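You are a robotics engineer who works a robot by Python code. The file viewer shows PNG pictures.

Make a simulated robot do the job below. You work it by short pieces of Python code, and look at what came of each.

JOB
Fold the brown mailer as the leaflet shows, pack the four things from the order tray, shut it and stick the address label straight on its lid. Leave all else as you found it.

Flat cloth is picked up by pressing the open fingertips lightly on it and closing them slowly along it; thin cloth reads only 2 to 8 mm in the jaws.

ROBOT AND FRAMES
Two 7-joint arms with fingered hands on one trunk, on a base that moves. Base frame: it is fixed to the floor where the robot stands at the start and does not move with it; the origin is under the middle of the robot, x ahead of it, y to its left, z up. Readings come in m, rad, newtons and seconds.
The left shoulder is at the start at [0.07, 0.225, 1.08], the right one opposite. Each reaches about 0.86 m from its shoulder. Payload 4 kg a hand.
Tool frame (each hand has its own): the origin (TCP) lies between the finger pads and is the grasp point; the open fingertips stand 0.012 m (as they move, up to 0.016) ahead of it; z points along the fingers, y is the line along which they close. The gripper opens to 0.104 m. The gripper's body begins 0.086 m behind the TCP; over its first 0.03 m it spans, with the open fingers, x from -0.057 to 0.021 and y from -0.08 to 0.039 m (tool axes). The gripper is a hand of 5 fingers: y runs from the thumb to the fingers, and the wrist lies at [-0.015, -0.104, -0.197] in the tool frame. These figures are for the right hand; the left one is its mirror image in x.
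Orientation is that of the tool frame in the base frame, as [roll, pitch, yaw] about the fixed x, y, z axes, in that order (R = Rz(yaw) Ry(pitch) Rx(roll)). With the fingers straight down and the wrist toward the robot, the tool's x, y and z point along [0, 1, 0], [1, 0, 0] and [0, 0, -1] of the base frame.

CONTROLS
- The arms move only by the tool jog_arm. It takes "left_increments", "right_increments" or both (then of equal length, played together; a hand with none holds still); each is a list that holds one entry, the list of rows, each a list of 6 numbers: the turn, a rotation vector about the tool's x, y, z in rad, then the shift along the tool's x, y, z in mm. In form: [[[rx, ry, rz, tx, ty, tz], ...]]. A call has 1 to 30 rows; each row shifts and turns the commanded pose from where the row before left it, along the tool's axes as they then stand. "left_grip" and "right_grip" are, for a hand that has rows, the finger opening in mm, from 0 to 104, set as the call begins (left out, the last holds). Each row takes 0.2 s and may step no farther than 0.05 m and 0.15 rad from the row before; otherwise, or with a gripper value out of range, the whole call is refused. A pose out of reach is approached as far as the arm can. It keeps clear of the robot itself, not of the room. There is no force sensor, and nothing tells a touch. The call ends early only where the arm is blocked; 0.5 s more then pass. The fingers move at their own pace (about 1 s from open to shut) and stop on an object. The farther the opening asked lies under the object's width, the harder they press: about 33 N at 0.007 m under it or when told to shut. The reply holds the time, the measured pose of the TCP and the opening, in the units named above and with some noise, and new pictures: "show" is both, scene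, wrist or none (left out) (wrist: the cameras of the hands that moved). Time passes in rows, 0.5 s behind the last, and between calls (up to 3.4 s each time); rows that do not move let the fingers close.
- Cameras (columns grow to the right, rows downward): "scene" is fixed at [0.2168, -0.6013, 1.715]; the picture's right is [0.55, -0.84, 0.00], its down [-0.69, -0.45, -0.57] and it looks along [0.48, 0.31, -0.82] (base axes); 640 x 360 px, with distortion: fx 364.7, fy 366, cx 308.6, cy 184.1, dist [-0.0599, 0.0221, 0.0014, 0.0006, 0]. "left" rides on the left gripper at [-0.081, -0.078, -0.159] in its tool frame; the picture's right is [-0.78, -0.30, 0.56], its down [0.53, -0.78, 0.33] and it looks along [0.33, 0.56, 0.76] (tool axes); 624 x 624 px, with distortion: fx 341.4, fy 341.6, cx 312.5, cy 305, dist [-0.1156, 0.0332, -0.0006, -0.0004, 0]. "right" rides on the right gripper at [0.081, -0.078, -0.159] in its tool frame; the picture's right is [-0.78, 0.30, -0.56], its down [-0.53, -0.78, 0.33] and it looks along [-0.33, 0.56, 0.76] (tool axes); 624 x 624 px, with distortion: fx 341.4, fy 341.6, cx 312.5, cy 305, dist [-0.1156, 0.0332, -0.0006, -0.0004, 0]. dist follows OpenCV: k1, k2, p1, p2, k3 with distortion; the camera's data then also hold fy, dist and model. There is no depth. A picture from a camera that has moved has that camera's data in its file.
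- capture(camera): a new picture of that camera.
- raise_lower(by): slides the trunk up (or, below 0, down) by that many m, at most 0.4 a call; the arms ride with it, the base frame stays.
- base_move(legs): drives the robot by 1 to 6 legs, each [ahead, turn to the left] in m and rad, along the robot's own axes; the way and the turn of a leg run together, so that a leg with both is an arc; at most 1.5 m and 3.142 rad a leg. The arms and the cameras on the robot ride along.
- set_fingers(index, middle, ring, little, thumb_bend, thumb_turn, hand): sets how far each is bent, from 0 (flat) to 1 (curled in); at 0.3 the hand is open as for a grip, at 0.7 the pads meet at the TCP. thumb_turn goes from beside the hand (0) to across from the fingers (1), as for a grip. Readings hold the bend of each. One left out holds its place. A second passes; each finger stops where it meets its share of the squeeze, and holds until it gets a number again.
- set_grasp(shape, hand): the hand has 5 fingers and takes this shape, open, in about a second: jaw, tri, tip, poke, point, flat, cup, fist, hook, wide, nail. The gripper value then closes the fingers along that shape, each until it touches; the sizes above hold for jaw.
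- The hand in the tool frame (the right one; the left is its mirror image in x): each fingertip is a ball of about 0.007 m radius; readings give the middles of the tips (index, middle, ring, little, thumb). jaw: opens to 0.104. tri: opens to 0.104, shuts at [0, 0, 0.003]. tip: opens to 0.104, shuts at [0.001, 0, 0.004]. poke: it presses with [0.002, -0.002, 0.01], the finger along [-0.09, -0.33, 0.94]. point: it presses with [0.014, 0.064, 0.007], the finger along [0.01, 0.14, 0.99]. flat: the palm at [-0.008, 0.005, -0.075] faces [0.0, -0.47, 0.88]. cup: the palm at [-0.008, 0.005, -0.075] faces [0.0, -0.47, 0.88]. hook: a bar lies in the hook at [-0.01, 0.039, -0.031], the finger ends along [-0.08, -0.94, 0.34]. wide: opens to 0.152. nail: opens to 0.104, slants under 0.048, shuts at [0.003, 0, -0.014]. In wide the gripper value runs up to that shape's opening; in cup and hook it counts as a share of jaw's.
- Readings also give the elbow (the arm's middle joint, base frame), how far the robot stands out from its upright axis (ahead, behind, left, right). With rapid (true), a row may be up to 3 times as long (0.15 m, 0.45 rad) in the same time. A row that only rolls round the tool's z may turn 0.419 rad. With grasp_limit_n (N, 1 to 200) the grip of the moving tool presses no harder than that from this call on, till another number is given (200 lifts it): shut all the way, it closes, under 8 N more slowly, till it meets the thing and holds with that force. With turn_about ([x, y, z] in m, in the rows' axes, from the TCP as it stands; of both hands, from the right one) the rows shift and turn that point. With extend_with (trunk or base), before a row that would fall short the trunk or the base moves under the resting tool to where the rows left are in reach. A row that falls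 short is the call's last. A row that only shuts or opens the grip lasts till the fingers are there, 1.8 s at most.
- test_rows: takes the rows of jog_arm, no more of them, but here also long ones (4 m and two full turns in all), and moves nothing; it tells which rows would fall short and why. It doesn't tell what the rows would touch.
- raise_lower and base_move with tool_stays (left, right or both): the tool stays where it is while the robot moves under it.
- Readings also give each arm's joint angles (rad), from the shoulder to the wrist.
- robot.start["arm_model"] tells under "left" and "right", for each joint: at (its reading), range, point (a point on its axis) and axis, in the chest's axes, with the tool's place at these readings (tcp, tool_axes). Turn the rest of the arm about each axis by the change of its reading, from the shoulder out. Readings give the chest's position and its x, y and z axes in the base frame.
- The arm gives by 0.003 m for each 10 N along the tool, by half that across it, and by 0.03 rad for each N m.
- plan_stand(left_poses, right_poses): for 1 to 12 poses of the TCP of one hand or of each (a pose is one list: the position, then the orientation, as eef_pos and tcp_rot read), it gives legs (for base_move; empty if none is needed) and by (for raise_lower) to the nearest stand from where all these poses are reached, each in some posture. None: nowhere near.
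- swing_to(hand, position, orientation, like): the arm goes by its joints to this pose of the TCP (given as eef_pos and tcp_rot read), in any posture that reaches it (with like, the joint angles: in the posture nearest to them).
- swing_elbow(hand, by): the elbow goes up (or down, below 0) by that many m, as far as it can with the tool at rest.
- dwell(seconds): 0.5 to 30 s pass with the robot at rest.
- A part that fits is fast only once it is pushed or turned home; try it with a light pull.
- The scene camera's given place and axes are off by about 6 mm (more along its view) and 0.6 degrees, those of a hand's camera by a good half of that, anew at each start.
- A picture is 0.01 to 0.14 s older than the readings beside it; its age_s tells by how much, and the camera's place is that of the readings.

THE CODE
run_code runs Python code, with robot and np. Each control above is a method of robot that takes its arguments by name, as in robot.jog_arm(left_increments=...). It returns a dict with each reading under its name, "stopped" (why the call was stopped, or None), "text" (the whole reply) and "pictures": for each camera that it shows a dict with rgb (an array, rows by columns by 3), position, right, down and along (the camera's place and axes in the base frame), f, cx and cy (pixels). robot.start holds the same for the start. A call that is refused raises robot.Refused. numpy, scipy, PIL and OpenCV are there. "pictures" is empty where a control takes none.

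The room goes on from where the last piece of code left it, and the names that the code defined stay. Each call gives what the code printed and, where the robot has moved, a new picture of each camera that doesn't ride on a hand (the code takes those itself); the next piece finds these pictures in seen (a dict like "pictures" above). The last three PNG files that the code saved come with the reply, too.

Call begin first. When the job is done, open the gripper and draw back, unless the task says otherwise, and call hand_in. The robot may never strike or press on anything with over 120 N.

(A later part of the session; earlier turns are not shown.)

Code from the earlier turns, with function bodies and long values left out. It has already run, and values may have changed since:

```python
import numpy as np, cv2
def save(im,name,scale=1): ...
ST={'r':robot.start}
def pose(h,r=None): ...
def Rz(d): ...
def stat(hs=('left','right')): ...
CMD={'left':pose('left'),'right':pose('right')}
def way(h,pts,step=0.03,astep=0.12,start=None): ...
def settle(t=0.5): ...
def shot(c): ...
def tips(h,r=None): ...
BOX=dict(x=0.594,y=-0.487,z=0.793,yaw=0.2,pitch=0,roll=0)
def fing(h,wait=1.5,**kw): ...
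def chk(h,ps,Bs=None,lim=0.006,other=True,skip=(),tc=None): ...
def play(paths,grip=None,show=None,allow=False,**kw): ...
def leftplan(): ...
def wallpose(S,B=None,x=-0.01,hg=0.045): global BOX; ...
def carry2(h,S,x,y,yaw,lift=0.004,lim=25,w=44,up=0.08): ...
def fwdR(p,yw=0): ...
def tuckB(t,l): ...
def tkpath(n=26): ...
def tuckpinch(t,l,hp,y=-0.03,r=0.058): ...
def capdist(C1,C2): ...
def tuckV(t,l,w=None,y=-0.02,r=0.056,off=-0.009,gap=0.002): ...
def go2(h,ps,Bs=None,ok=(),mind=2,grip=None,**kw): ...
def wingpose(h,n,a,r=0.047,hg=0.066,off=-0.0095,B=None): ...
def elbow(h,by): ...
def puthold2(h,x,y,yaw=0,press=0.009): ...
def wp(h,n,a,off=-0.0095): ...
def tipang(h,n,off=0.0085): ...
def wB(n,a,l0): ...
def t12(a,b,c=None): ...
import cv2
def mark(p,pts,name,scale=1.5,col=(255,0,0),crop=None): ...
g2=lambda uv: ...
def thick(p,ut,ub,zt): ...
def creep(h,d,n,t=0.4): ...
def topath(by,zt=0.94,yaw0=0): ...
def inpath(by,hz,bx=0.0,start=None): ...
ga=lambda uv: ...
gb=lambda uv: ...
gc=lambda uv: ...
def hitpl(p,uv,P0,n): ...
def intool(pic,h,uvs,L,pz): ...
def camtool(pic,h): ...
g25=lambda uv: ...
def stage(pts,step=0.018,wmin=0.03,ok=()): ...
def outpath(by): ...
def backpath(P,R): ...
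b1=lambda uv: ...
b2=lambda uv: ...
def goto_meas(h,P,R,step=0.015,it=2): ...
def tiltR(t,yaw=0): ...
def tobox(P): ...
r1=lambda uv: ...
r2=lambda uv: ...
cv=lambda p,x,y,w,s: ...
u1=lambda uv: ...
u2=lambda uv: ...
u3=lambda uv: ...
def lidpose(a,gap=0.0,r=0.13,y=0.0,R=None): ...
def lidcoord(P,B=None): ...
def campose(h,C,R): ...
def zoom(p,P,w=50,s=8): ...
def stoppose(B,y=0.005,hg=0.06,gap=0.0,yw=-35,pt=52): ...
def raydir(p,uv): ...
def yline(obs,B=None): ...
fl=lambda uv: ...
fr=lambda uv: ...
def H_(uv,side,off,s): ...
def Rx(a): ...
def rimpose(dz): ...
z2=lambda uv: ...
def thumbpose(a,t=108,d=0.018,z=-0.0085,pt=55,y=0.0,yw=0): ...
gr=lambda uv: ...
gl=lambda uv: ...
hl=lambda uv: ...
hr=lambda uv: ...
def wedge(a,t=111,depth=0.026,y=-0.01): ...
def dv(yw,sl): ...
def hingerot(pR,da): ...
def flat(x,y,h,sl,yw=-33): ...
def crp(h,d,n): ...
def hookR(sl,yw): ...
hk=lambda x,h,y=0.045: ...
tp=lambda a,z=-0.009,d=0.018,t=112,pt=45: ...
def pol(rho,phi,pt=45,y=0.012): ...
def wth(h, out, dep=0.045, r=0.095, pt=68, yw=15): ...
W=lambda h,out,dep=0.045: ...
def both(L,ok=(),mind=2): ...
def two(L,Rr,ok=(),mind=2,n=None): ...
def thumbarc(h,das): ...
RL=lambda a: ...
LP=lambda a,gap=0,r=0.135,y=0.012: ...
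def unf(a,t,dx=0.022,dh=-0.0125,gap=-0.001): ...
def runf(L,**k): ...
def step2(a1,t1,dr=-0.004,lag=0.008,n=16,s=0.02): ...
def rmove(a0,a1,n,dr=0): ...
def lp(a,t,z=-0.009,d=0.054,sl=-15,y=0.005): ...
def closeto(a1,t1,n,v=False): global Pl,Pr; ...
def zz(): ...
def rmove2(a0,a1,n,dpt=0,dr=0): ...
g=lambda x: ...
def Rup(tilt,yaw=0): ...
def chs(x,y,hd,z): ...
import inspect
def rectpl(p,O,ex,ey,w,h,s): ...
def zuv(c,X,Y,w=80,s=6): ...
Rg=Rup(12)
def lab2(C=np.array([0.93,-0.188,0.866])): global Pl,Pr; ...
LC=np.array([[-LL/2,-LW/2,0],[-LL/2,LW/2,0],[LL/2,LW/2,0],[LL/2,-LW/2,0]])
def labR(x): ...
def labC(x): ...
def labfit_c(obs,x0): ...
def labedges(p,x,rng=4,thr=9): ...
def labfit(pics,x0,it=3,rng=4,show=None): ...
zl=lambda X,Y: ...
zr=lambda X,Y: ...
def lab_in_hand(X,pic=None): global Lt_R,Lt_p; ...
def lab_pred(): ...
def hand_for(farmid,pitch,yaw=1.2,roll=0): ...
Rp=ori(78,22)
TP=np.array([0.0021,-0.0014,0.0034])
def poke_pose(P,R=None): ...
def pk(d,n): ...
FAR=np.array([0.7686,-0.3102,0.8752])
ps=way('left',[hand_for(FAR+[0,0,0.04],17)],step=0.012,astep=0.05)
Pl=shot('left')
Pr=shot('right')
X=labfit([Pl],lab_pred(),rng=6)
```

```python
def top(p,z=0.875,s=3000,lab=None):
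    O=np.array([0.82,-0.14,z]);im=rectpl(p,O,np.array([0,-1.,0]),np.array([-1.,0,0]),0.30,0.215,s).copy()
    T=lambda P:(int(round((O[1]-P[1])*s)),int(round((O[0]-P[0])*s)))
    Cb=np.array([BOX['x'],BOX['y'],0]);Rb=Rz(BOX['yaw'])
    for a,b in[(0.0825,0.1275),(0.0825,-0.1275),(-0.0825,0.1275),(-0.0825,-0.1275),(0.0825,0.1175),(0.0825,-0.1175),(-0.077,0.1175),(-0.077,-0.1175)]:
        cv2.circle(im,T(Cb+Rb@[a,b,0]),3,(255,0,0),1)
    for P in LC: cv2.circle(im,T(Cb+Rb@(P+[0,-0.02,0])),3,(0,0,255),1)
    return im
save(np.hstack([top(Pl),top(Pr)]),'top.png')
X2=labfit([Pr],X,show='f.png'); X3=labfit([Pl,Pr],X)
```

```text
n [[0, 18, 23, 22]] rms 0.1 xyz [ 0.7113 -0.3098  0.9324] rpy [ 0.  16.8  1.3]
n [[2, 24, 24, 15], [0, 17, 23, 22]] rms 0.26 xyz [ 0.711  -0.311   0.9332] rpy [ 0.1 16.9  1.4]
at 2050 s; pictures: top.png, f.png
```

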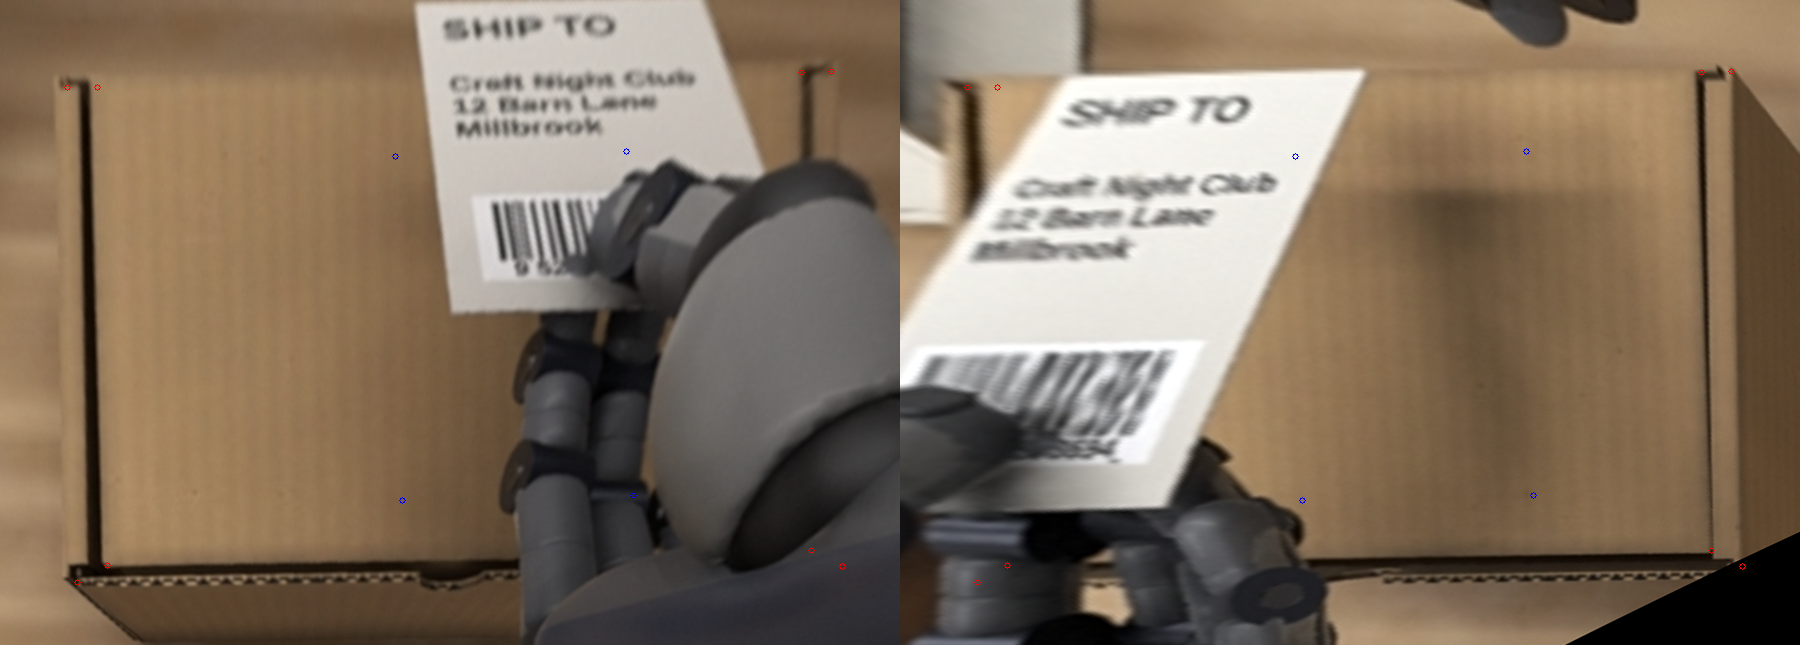

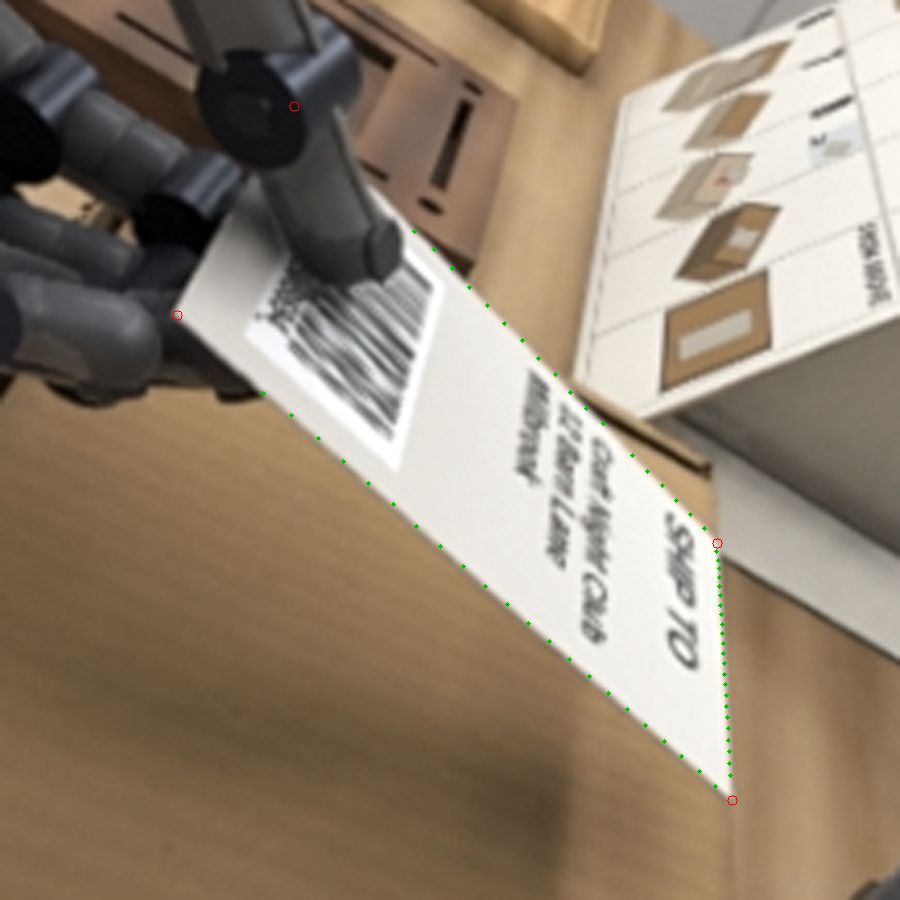

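```python
LL,LW=0.1140,0.0762
LC=np.array([[-LL/2,-LW/2,0],[-LL/2,LW/2,0],[LL/2,LW/2,0],[LL/2,-LW/2,0]])
FAR=np.array([0.770,-0.3095,0.8752])
def meas(both=True,rng=5,x0=None,pic=True):
    global Pl,Pr,X
    Pl=shot('left');Pr=shot('right');Xl=labfit([Pl],lab_pred() if x0 is None else x0,rng=rng)
    X=labfit([Pl,Pr],Xl) if both else Xl
    lab_in_hand(X);Cn=labC(X);print('far R',Cn[3].round(4),'far L',Cn[2].round(4),'mid err',((Cn[2]+Cn[3])/2-FAR).round(4),'near z',Cn[:2,2].round(4))
    if pic: save(np.hstack([cv2.resize(p_['rgb'],None,fx=1.5,fy=1.5,interpolation=cv2.INTER_CUBIC) for p_ in (Pl,Pr)]),'hands.png')
def adjust(dz,pitch,step=0.005):
    p,R=pose('left');pt,Rt=hand_for(FAR+[0,0,dz],pitch,1.3);pc,Rc=CMD['left']
    ps=way('left',[(pc+pt-p,Rt@R.T@Rc)],step=step,astep=0.03);chk('left',ps,None,lim=0.008)
    play({'left':ps});settle(1.0)
meas(pic=False); adjust(0.008,17); meas()
```

```text
n [[2, 24, 24, 15]] rms 0.04 xyz [ 0.7118 -0.3108  0.9328] rpy [-0.2 16.8  1.3]
n [[3, 24, 24, 15], [0, 18, 23, 22]] rms 0.23 xyz [ 0.7112 -0.3108  0.933 ] rpy [ 0.1 16.8  1.2]
far R [ 0.7666 -0.3477  0.9165] far L [ 0.7649 -0.2715  0.9166] mid err [-0.0042 -0.0001  0.0413] near z [0.9494 0.9495]
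left near: {'front': ('f10', 7, 6)}
n [[3, 24, 24, 14]] rms 0.04 xyz [ 0.7152 -0.3119  0.8996] rpy [ 1.1 17.3  0.7]
n [[2, 24, 24, 14], [0, 22, 24, 24]] rms 0.17 xyz [ 0.7149 -0.3118  0.8999] rpy [ 1.5 17.2  0.7]
far R [ 0.7695 -0.3492  0.882 ] far L [ 0.7692 -0.273   0.8839] mid err [-0.0006 -0.0016  0.0078] near z [0.9158 0.9177]
at 2052 s; pictures: scene, hands.png
```

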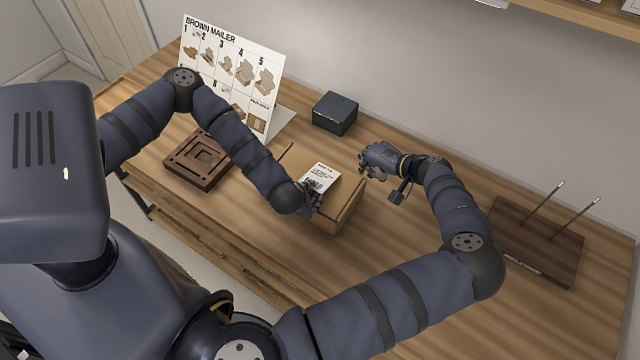

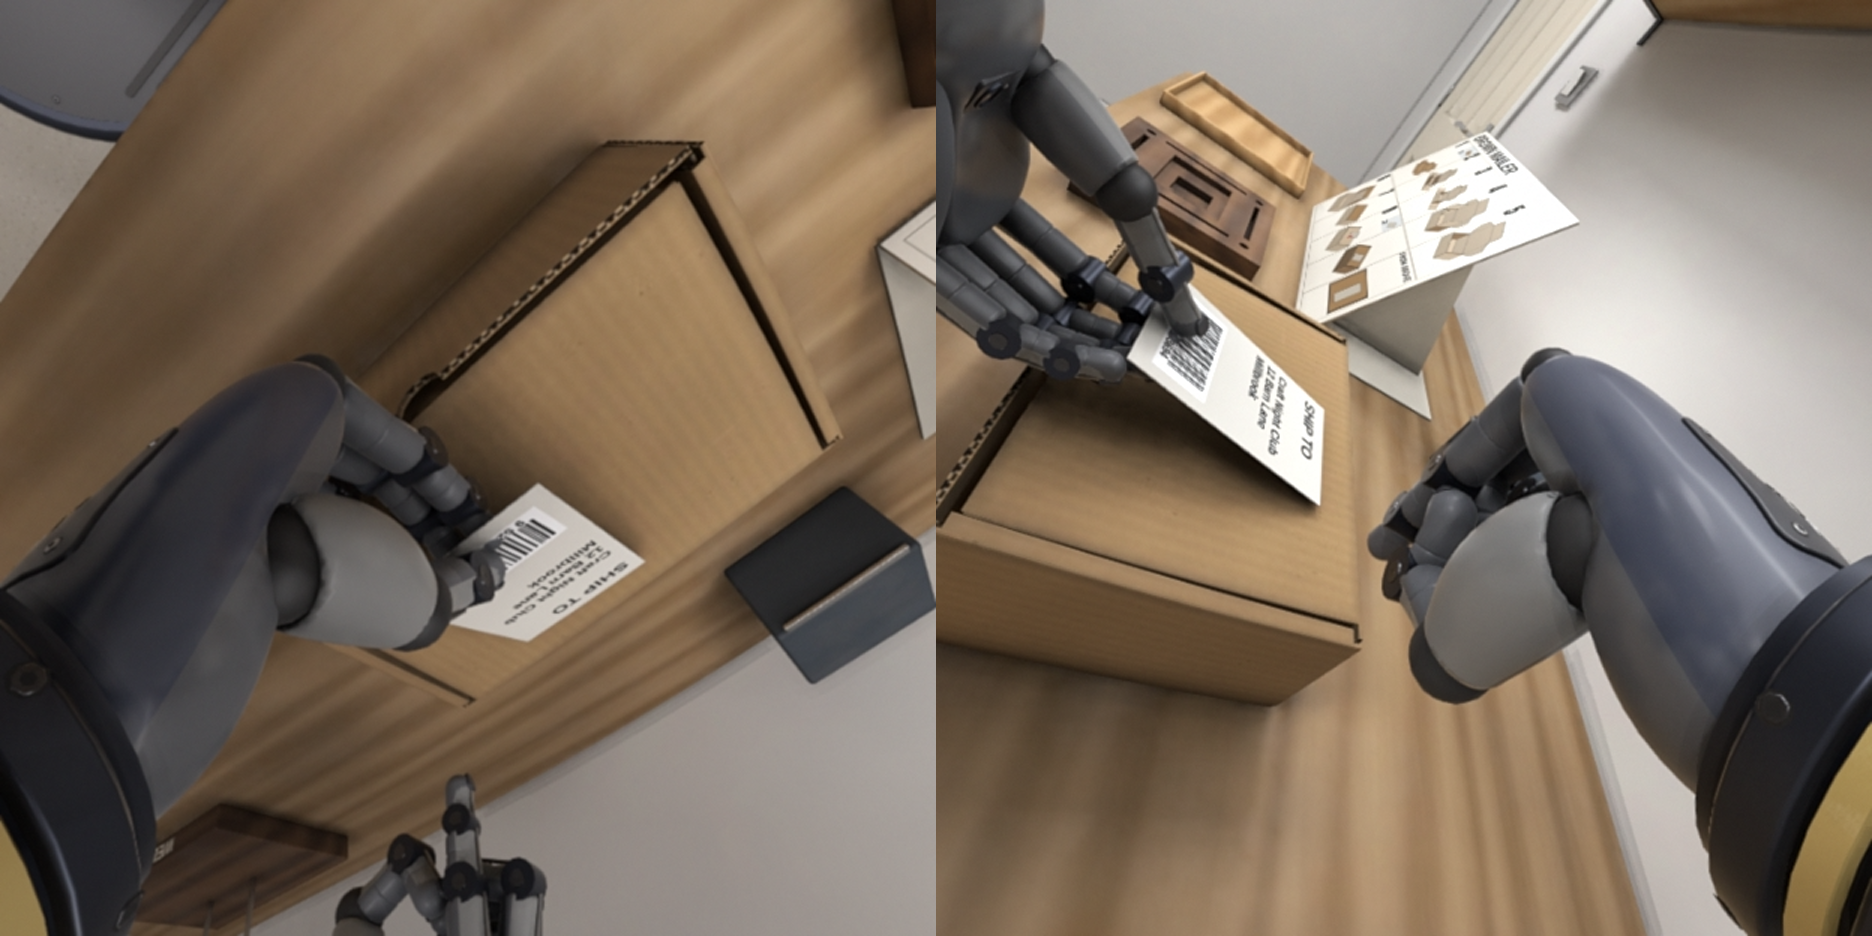

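```python
adjust(0.004,19); meas(pic=False)
go2('right',way('right',[poke_pose([0.762,-0.34,0.925]),poke_pose([0.7605,-0.3095,0.905])],step=0.015)); settle(1.0); print(tips('right')[0].round(4))
meas()
```

```text
left near: {'front': ('f10', 6, 0)}
n [[4, 24, 24, 14]] rms 0.04 xyz [ 0.7161 -0.3103  0.8975] rpy [-0.5 18.9  1.3]
n [[4, 24, 24, 14], [1, 21, 24, 24]] rms 0.23 xyz [ 0.7161 -0.3102  0.8977] rpy [-0.1 18.8  1.4]
far R [ 0.771  -0.347   0.8794] far L [ 0.7691 -0.2708  0.8793] mid err [0.     0.0006 0.0041] near z [0.916  0.9159]
right near: {}
right every row is in reach
[ 0.7617 -0.3098  0.9058]
n [[6, 24, 15, 7]] rms 0.03 xyz [ 0.7161 -0.3101  0.8975] rpy [-1.  18.6  1.6]
n [[6, 23, 15, 7], [0, 21, 15, 16]] rms 0.66 xyz [ 0.7164 -0.3098  0.8979] rpy [-0.7 18.3  1.6]
far R [ 0.7717 -0.3464  0.8804] far L [ 0.7693 -0.2702  0.8796] mid err [0.0005 0.0012 0.0048] near z [0.9162 0.9154]
at 2057 s; pictures: scene, hands.png
```

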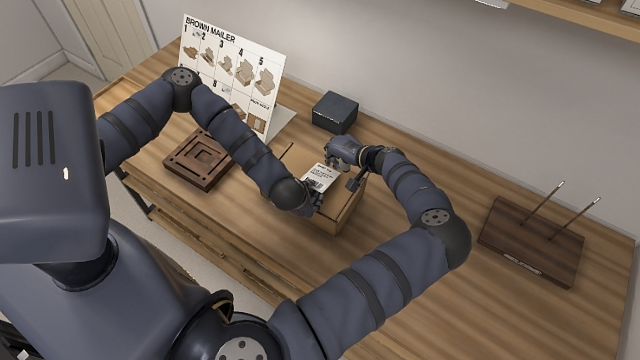

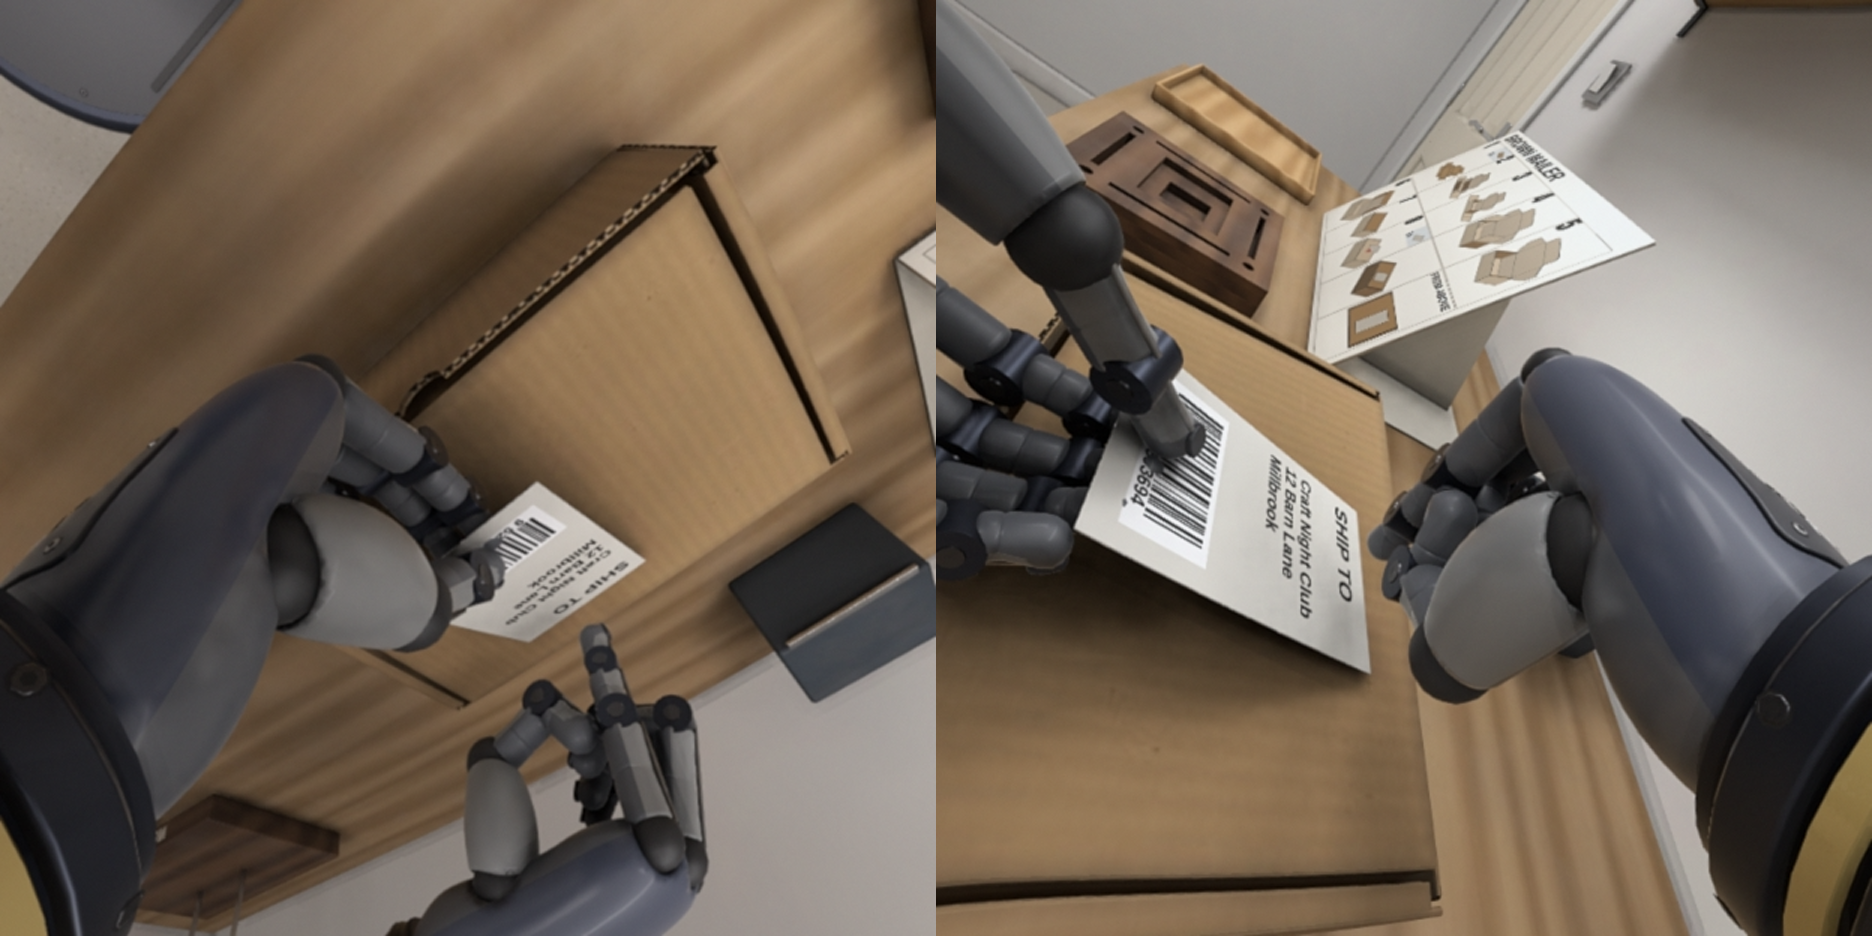

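```python
p,R=CMD['left']; play({'left':[(p+np.array([0,0,-0.002]),R),(p+np.array([0,0,-0.0038]),R)]}); settle(0.5)
play({'right':way('right',[poke_pose([0.7595,-0.3092,0.891])],step=0.004)}); settle(1.0); print(tips('right')[0].round(4))
meas(both=False)
```

```text
[ 0.76   -0.3077  0.8922]
n [[6, 24, 10, 4]] rms 0.05 xyz [ 0.7168 -0.3099  0.8958] rpy [-1.4 17.2  1.1]
far R [ 0.7722 -0.347   0.8797] far L [ 0.7703 -0.2709  0.878 ] mid err [0.0013 0.0006 0.0037] near z [0.9135 0.9118]
at 2061 s; pictures: scene, hands.png
```

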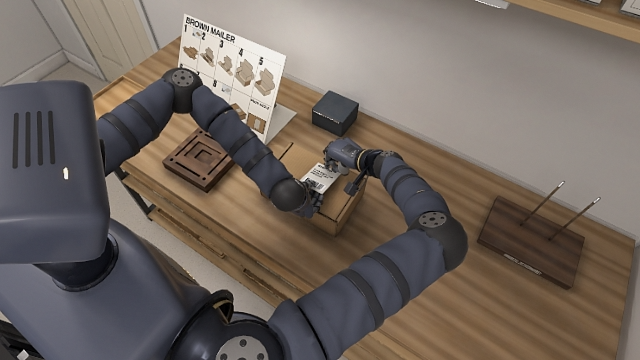

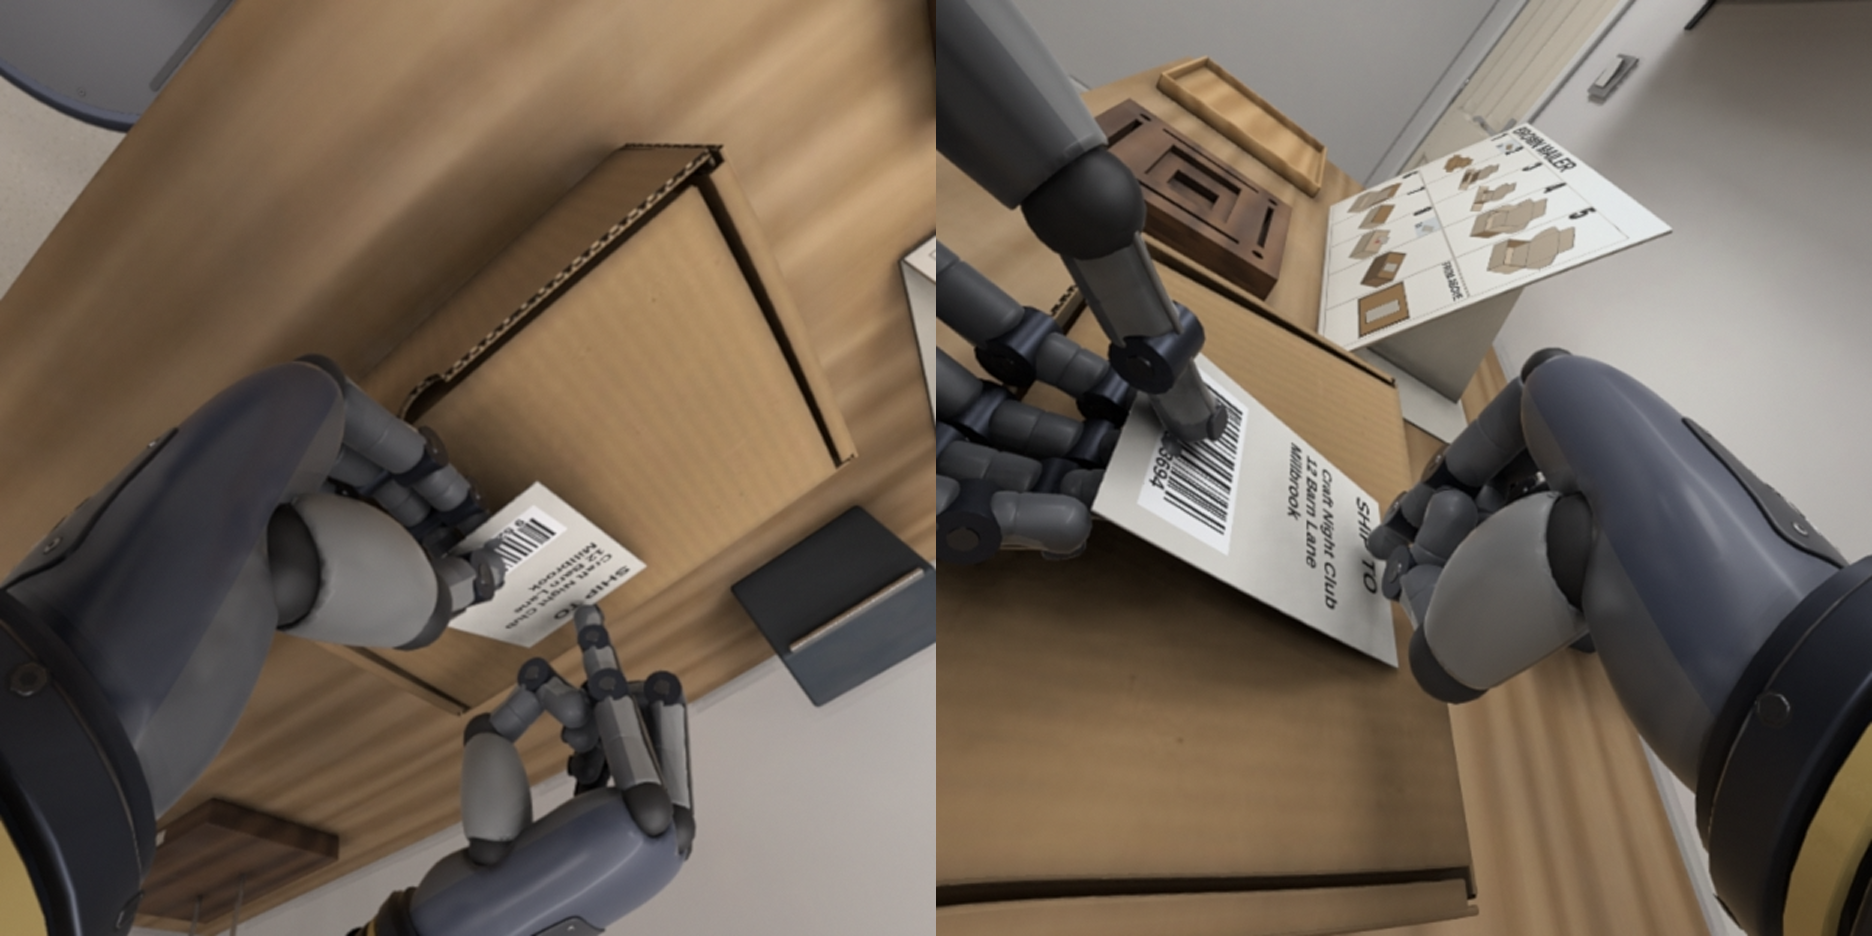

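```python
for k in range(5):
    pk([0,0,-0.001],1); meas(both=False,pic=(k==4),rng=4,x0=X)
```

```text
cmdtip [ 0.7595 -0.3092  0.89  ] err [ 1.4 -0.1  0. ] tip [ 0.7602 -0.3073  0.8911] [0.0032, 0.0006, 0.0031]
n [[6, 24, 9, 4]] rms 0.04 xyz [ 0.7169 -0.31    0.8957] rpy [-1.4 17.2  1. ]
far R [ 0.7724 -0.3471  0.8797] far L [ 0.7704 -0.2709  0.8779] mid err [0.0014 0.0005 0.0036] near z [0.9135 0.9116]
cmdtip [ 0.7595 -0.3092  0.889 ] err [ 0.8 -1.  -1.6] tip [ 0.7596 -0.3082  0.8885] [0.0032, 0.0006, 0.0031]
n [[6, 24, 9, 3]] rms 0.05 xyz [ 0.7165 -0.3099  0.8954] rpy [-0.  17.7  1.1]
far R [ 0.7715 -0.347   0.8781] far L [ 0.7701 -0.2708  0.8781] mid err [0.0008 0.0006 0.0029] near z [0.9127 0.9127]
right at [ 0.7633 -0.3113  0.8894] err mm [ 1.7 -1.7 -2.3] deg [ 0.1 -0.  -0.2] w 0.0
cmdtip [ 0.7595 -0.3092  0.888 ] err [ 1.7 -1.5 -2.2] tip [ 0.7605 -0.3087  0.8868] [0.0032, 0.0006, 0.0031]
n [[6, 24, 9, 5]] rms 0.05 xyz [ 0.7169 -0.31    0.8951] rpy [-0.2 17.6  1.2]
far R [ 0.772  -0.3469  0.878 ] far L [ 0.7704 -0.2708  0.8778] mid err [0.0012 0.0006 0.0027] near z [0.9124 0.9122]
cmdtip [ 0.7595 -0.3092  0.887 ] err [ 1.5 -0.7  0.6] tip [ 0.7603 -0.308   0.8886] [0.0032, 0.0006, 0.0031]
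n [[6, 24, 9, 5]] rms 0.05 xyz [ 0.7167 -0.3099  0.8953] rpy [-0.1 17.6  1.2]
far R [ 0.7718 -0.3469  0.8781] far L [ 0.7702 -0.2707  0.878 ] mid err [0.001  0.0007 0.0028] near z [0.9126 0.9125]
cmdtip [ 0.7595 -0.3092  0.886 ] err [ 0.3 -1.6  0.2] tip [ 0.7614 -0.3084  0.8873] [0.0011, 0.0014, 0.0034]
n [[6, 24, 9, 4]] rms 0.05 xyz [ 0.7169 -0.31    0.8951] rpy [-0.2 17.6  1.2]
far R [ 0.772 -0.347  0.878] far L [ 0.7704 -0.2708  0.8778] mid err [0.0012 0.0006 0.0027] near z [0.9124 0.9122]
at 2068 s; pictures: scene, hands.png
```

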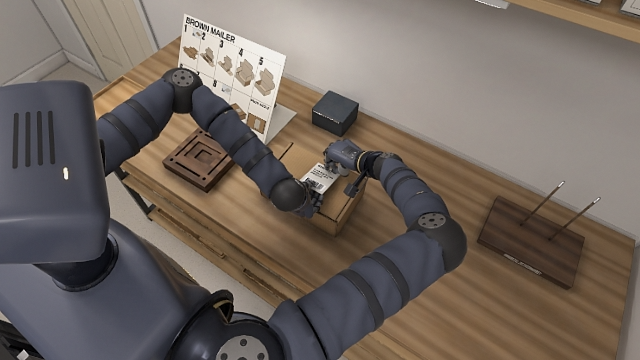

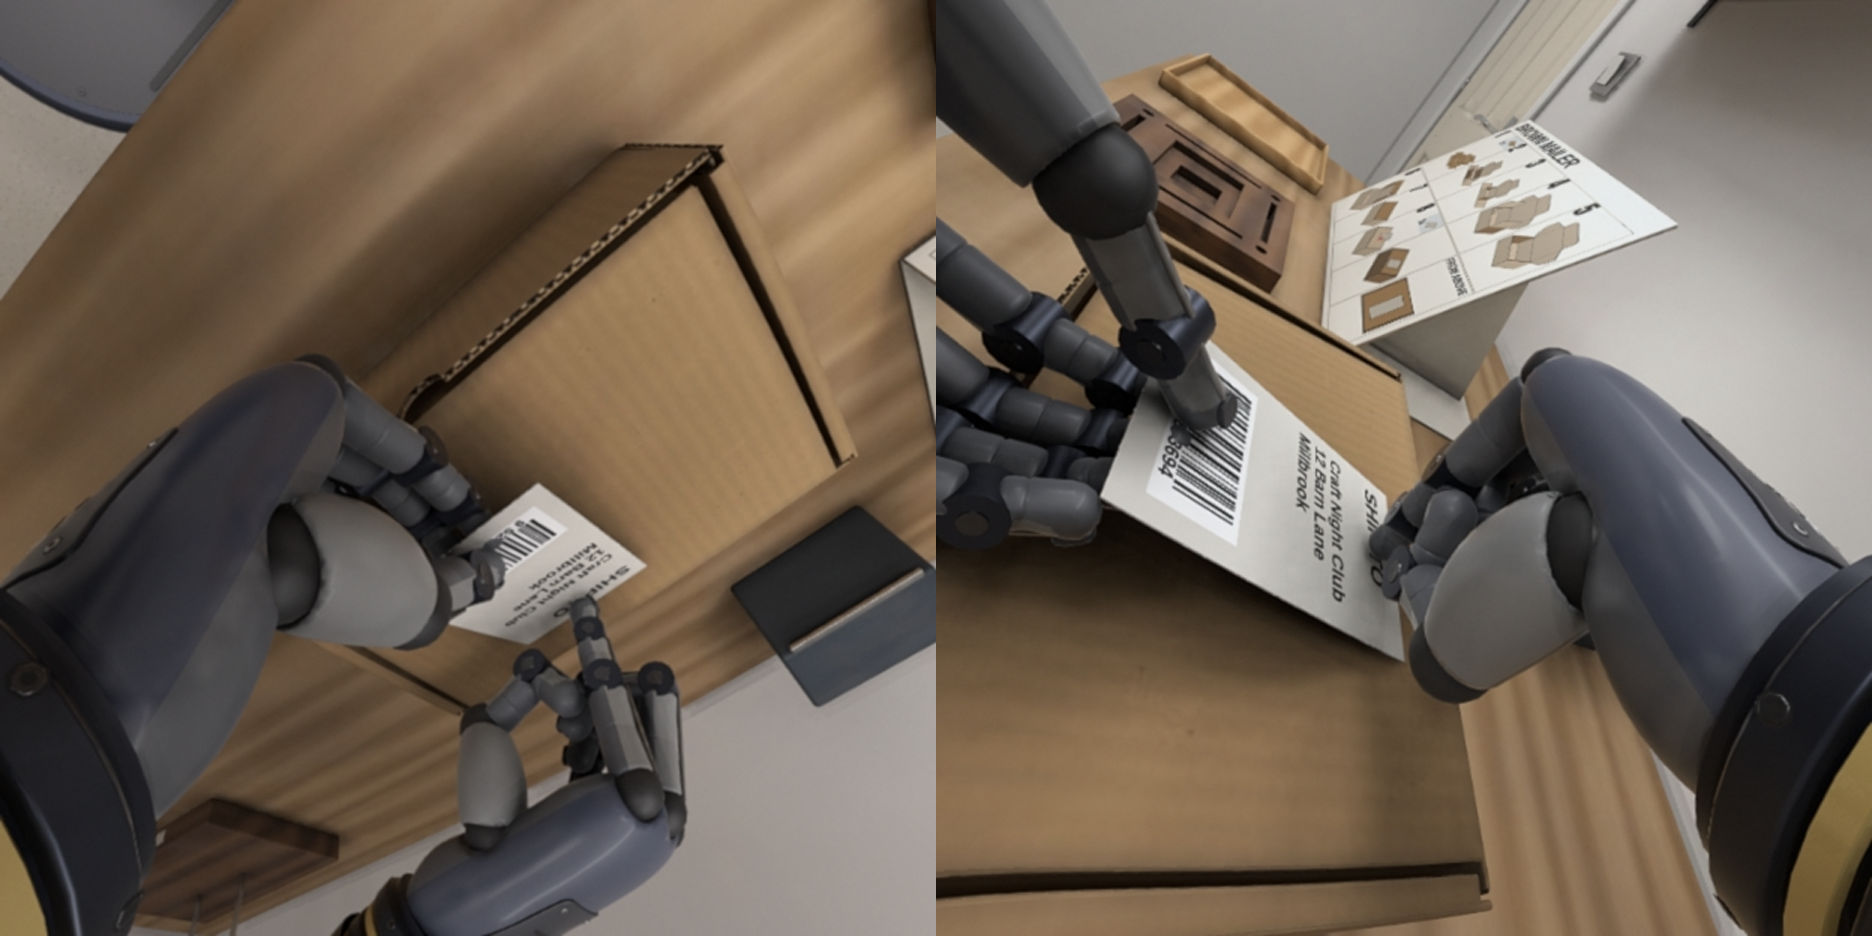

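```python
pk([0,0,-0.001],1)
print({k:v for k,v in ST['r'].items() if 'left' in k and ('bend' in k or 'finger' in k)})
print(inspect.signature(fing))
fing('left',thumb_bend=0.55,wait=2.5)
print({k:v for k,v in ST['r'].items() if 'left' in k and ('bend' in k or 'finger' in k)}); print(tips('left').round(4))
meas(both=False,rng=5,x0=X)
```

```text
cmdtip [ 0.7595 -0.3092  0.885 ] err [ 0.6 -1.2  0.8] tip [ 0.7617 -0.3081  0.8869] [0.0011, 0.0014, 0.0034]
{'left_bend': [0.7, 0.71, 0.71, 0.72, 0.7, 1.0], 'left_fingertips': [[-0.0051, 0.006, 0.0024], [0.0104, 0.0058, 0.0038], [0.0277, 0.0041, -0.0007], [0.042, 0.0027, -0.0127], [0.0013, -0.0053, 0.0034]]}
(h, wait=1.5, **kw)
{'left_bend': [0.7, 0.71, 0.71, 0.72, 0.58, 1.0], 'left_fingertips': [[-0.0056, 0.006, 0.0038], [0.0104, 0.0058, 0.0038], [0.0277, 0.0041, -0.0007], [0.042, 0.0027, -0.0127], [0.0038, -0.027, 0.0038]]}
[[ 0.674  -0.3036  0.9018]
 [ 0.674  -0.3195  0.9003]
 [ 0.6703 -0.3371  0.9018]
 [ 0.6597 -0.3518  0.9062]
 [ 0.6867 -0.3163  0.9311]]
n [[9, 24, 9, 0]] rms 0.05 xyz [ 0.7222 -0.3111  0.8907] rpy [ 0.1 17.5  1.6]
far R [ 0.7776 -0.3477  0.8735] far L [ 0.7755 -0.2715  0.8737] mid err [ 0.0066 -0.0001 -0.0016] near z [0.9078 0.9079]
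at 2074 s; pictures: scene, hands.png
```

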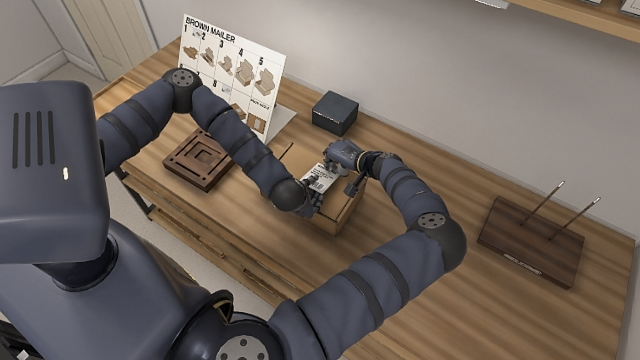

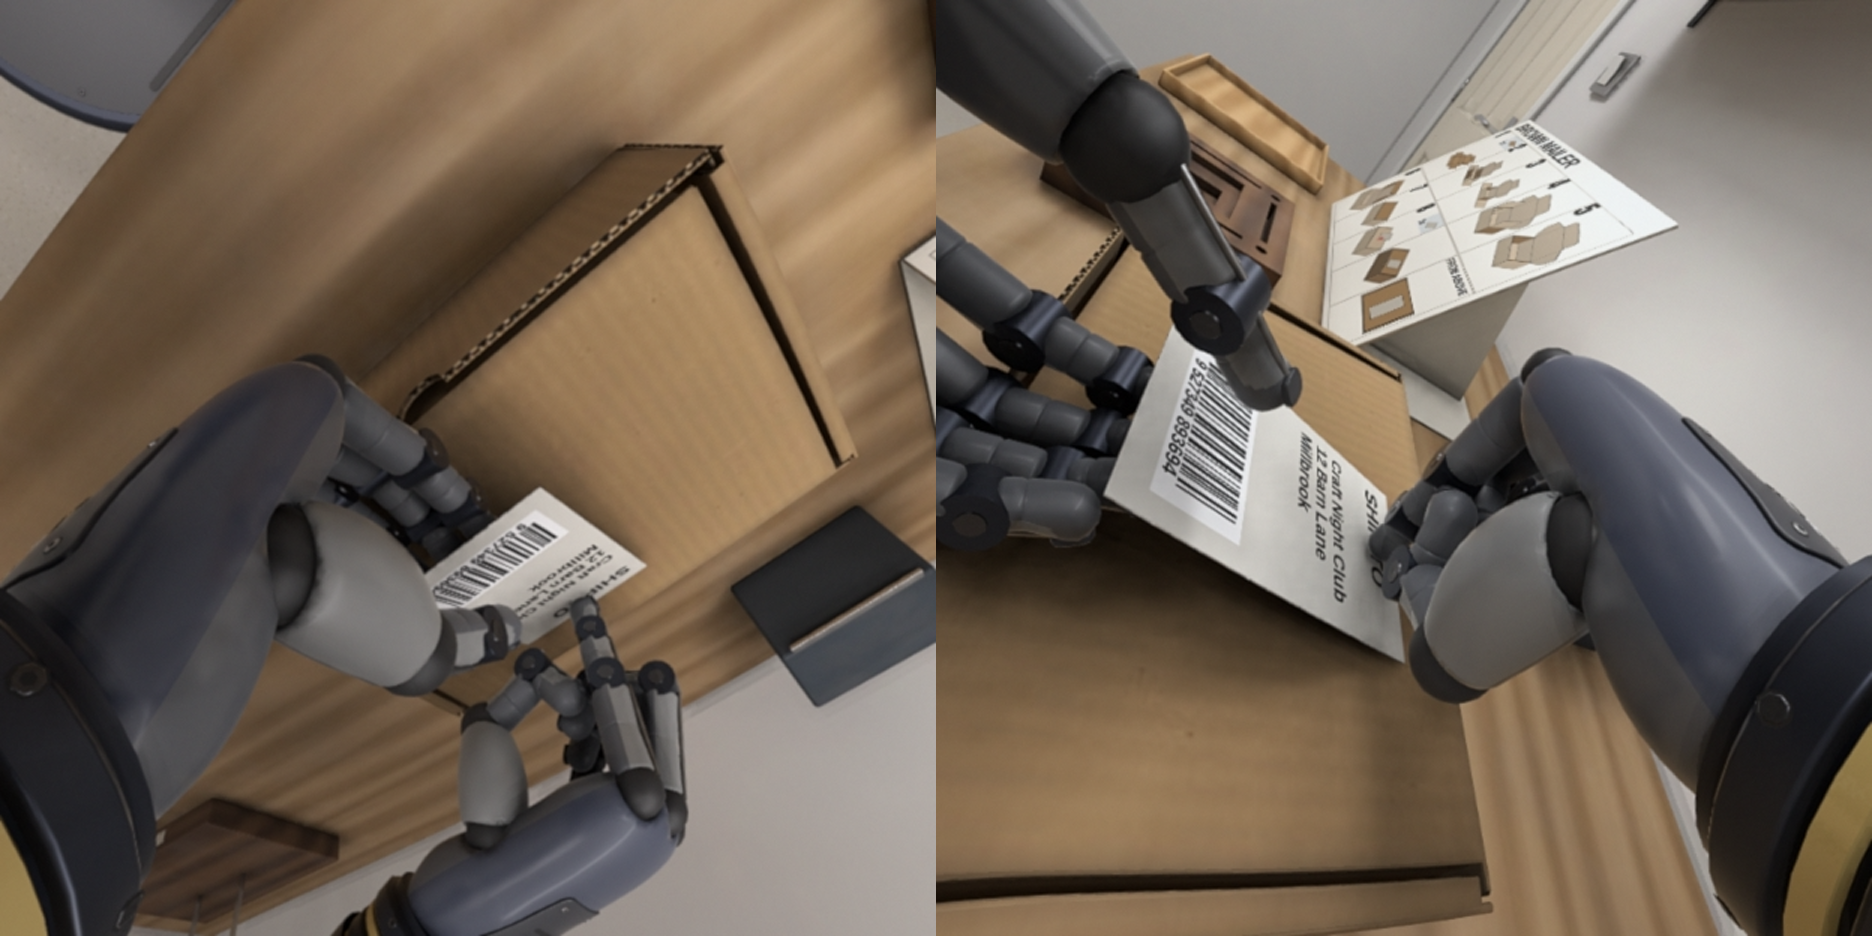

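```python
Pr0=Pr
p,R=CMD['left']; play({'left':way('left',[(p+np.array([-0.007,0,0]),R)],step=0.002)}); settle(0.7)
print(tips('left').round(4), tips('right')[0].round(4))
Pr=shot('right'); save(np.hstack([cv2.resize(p_['rgb'],None,fx=1.5,fy=1.5,interpolation=cv2.INTER_CUBIC) for p_ in (Pr0,Pr)]),'hands.png')
```

```text
[[ 0.6674 -0.302   0.9013]
 [ 0.6674 -0.3179  0.8998]
 [ 0.6638 -0.3354  0.9013]
 [ 0.6531 -0.3502  0.9056]
 [ 0.6801 -0.3147  0.9306]] [ 0.7609 -0.3098  0.8865]
at 2075 s; pictures: scene, hands.png
```

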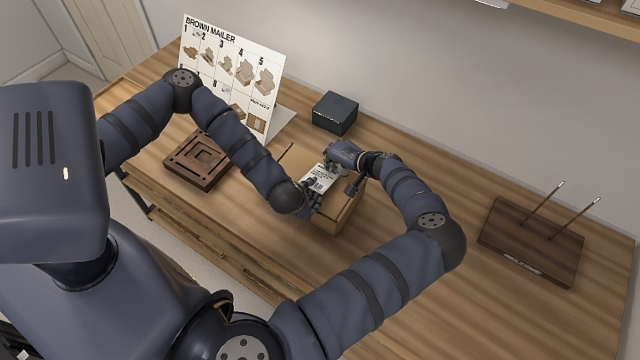

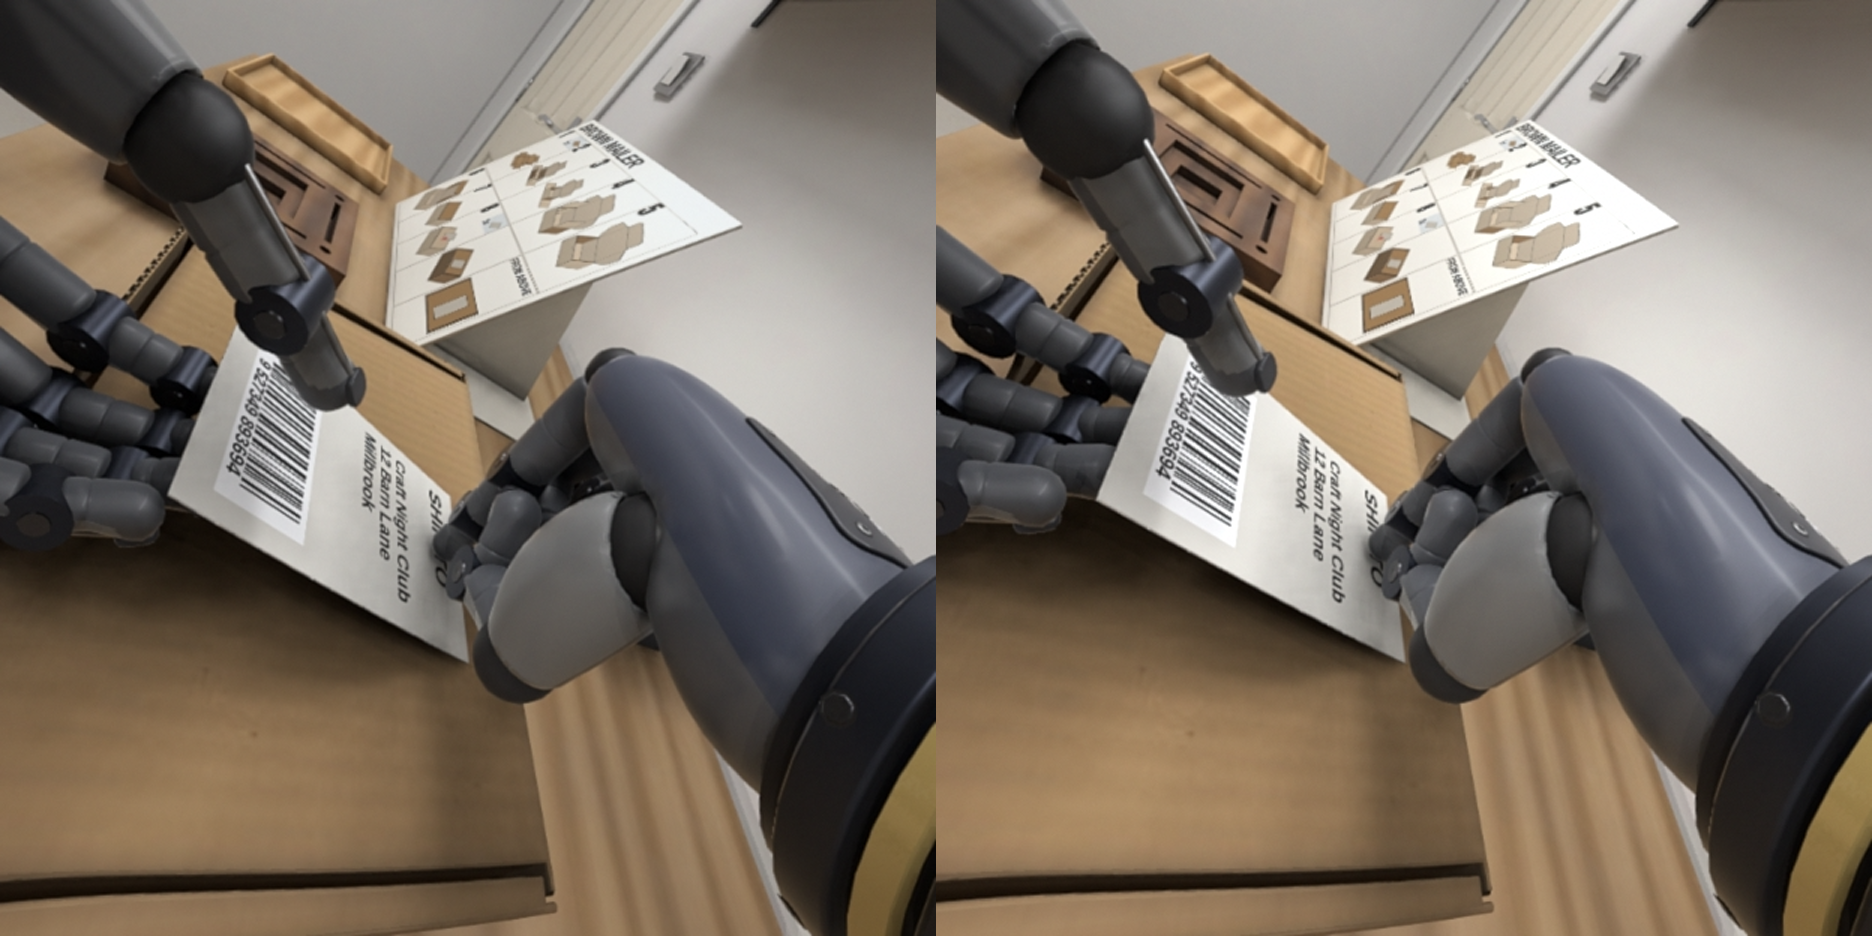

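```python
p,R=CMD['left'];pr,Rr=CMD['right']
n=14
L=[(p+np.array([-0.002*k,0,0]),R) for k in range(1,n+1)]
Rr_=[(pr+np.array([0,0,-0.0012*min(k,6)/6]),Rr) for k in range(1,n+1)]
chk('left',L,None,lim=0.008)
play({'left':L,'right':Rr_}); settle(1.0)
print(tips('left').round(4), tips('right')[0].round(4))
Pl=shot('left');Pr=shot('right'); save(np.hstack([cv2.resize(p_['rgb'],None,fx=1.5,fy=1.5,interpolation=cv2.INTER_CUBIC) for p_ in (Pl,Pr)]),'hands.png')
save(np.hstack([top(Pl,0.877),top(Pr,0.877)]),'top.png')
```

```text
left near: {'front': ('f11', 5, 0), 'lid': ('f11', 7, 0), 'tuck': ('f11', 7, 0)}
[[ 0.6399 -0.303   0.9001]
 [ 0.6399 -0.3189  0.8986]
 [ 0.6363 -0.3364  0.9001]
 [ 0.6256 -0.3512  0.9044]
 [ 0.6541 -0.3151  0.9312]] [ 0.7605 -0.3097  0.8854]
at 2080 s; pictures: scene, hands.png, top.png
```

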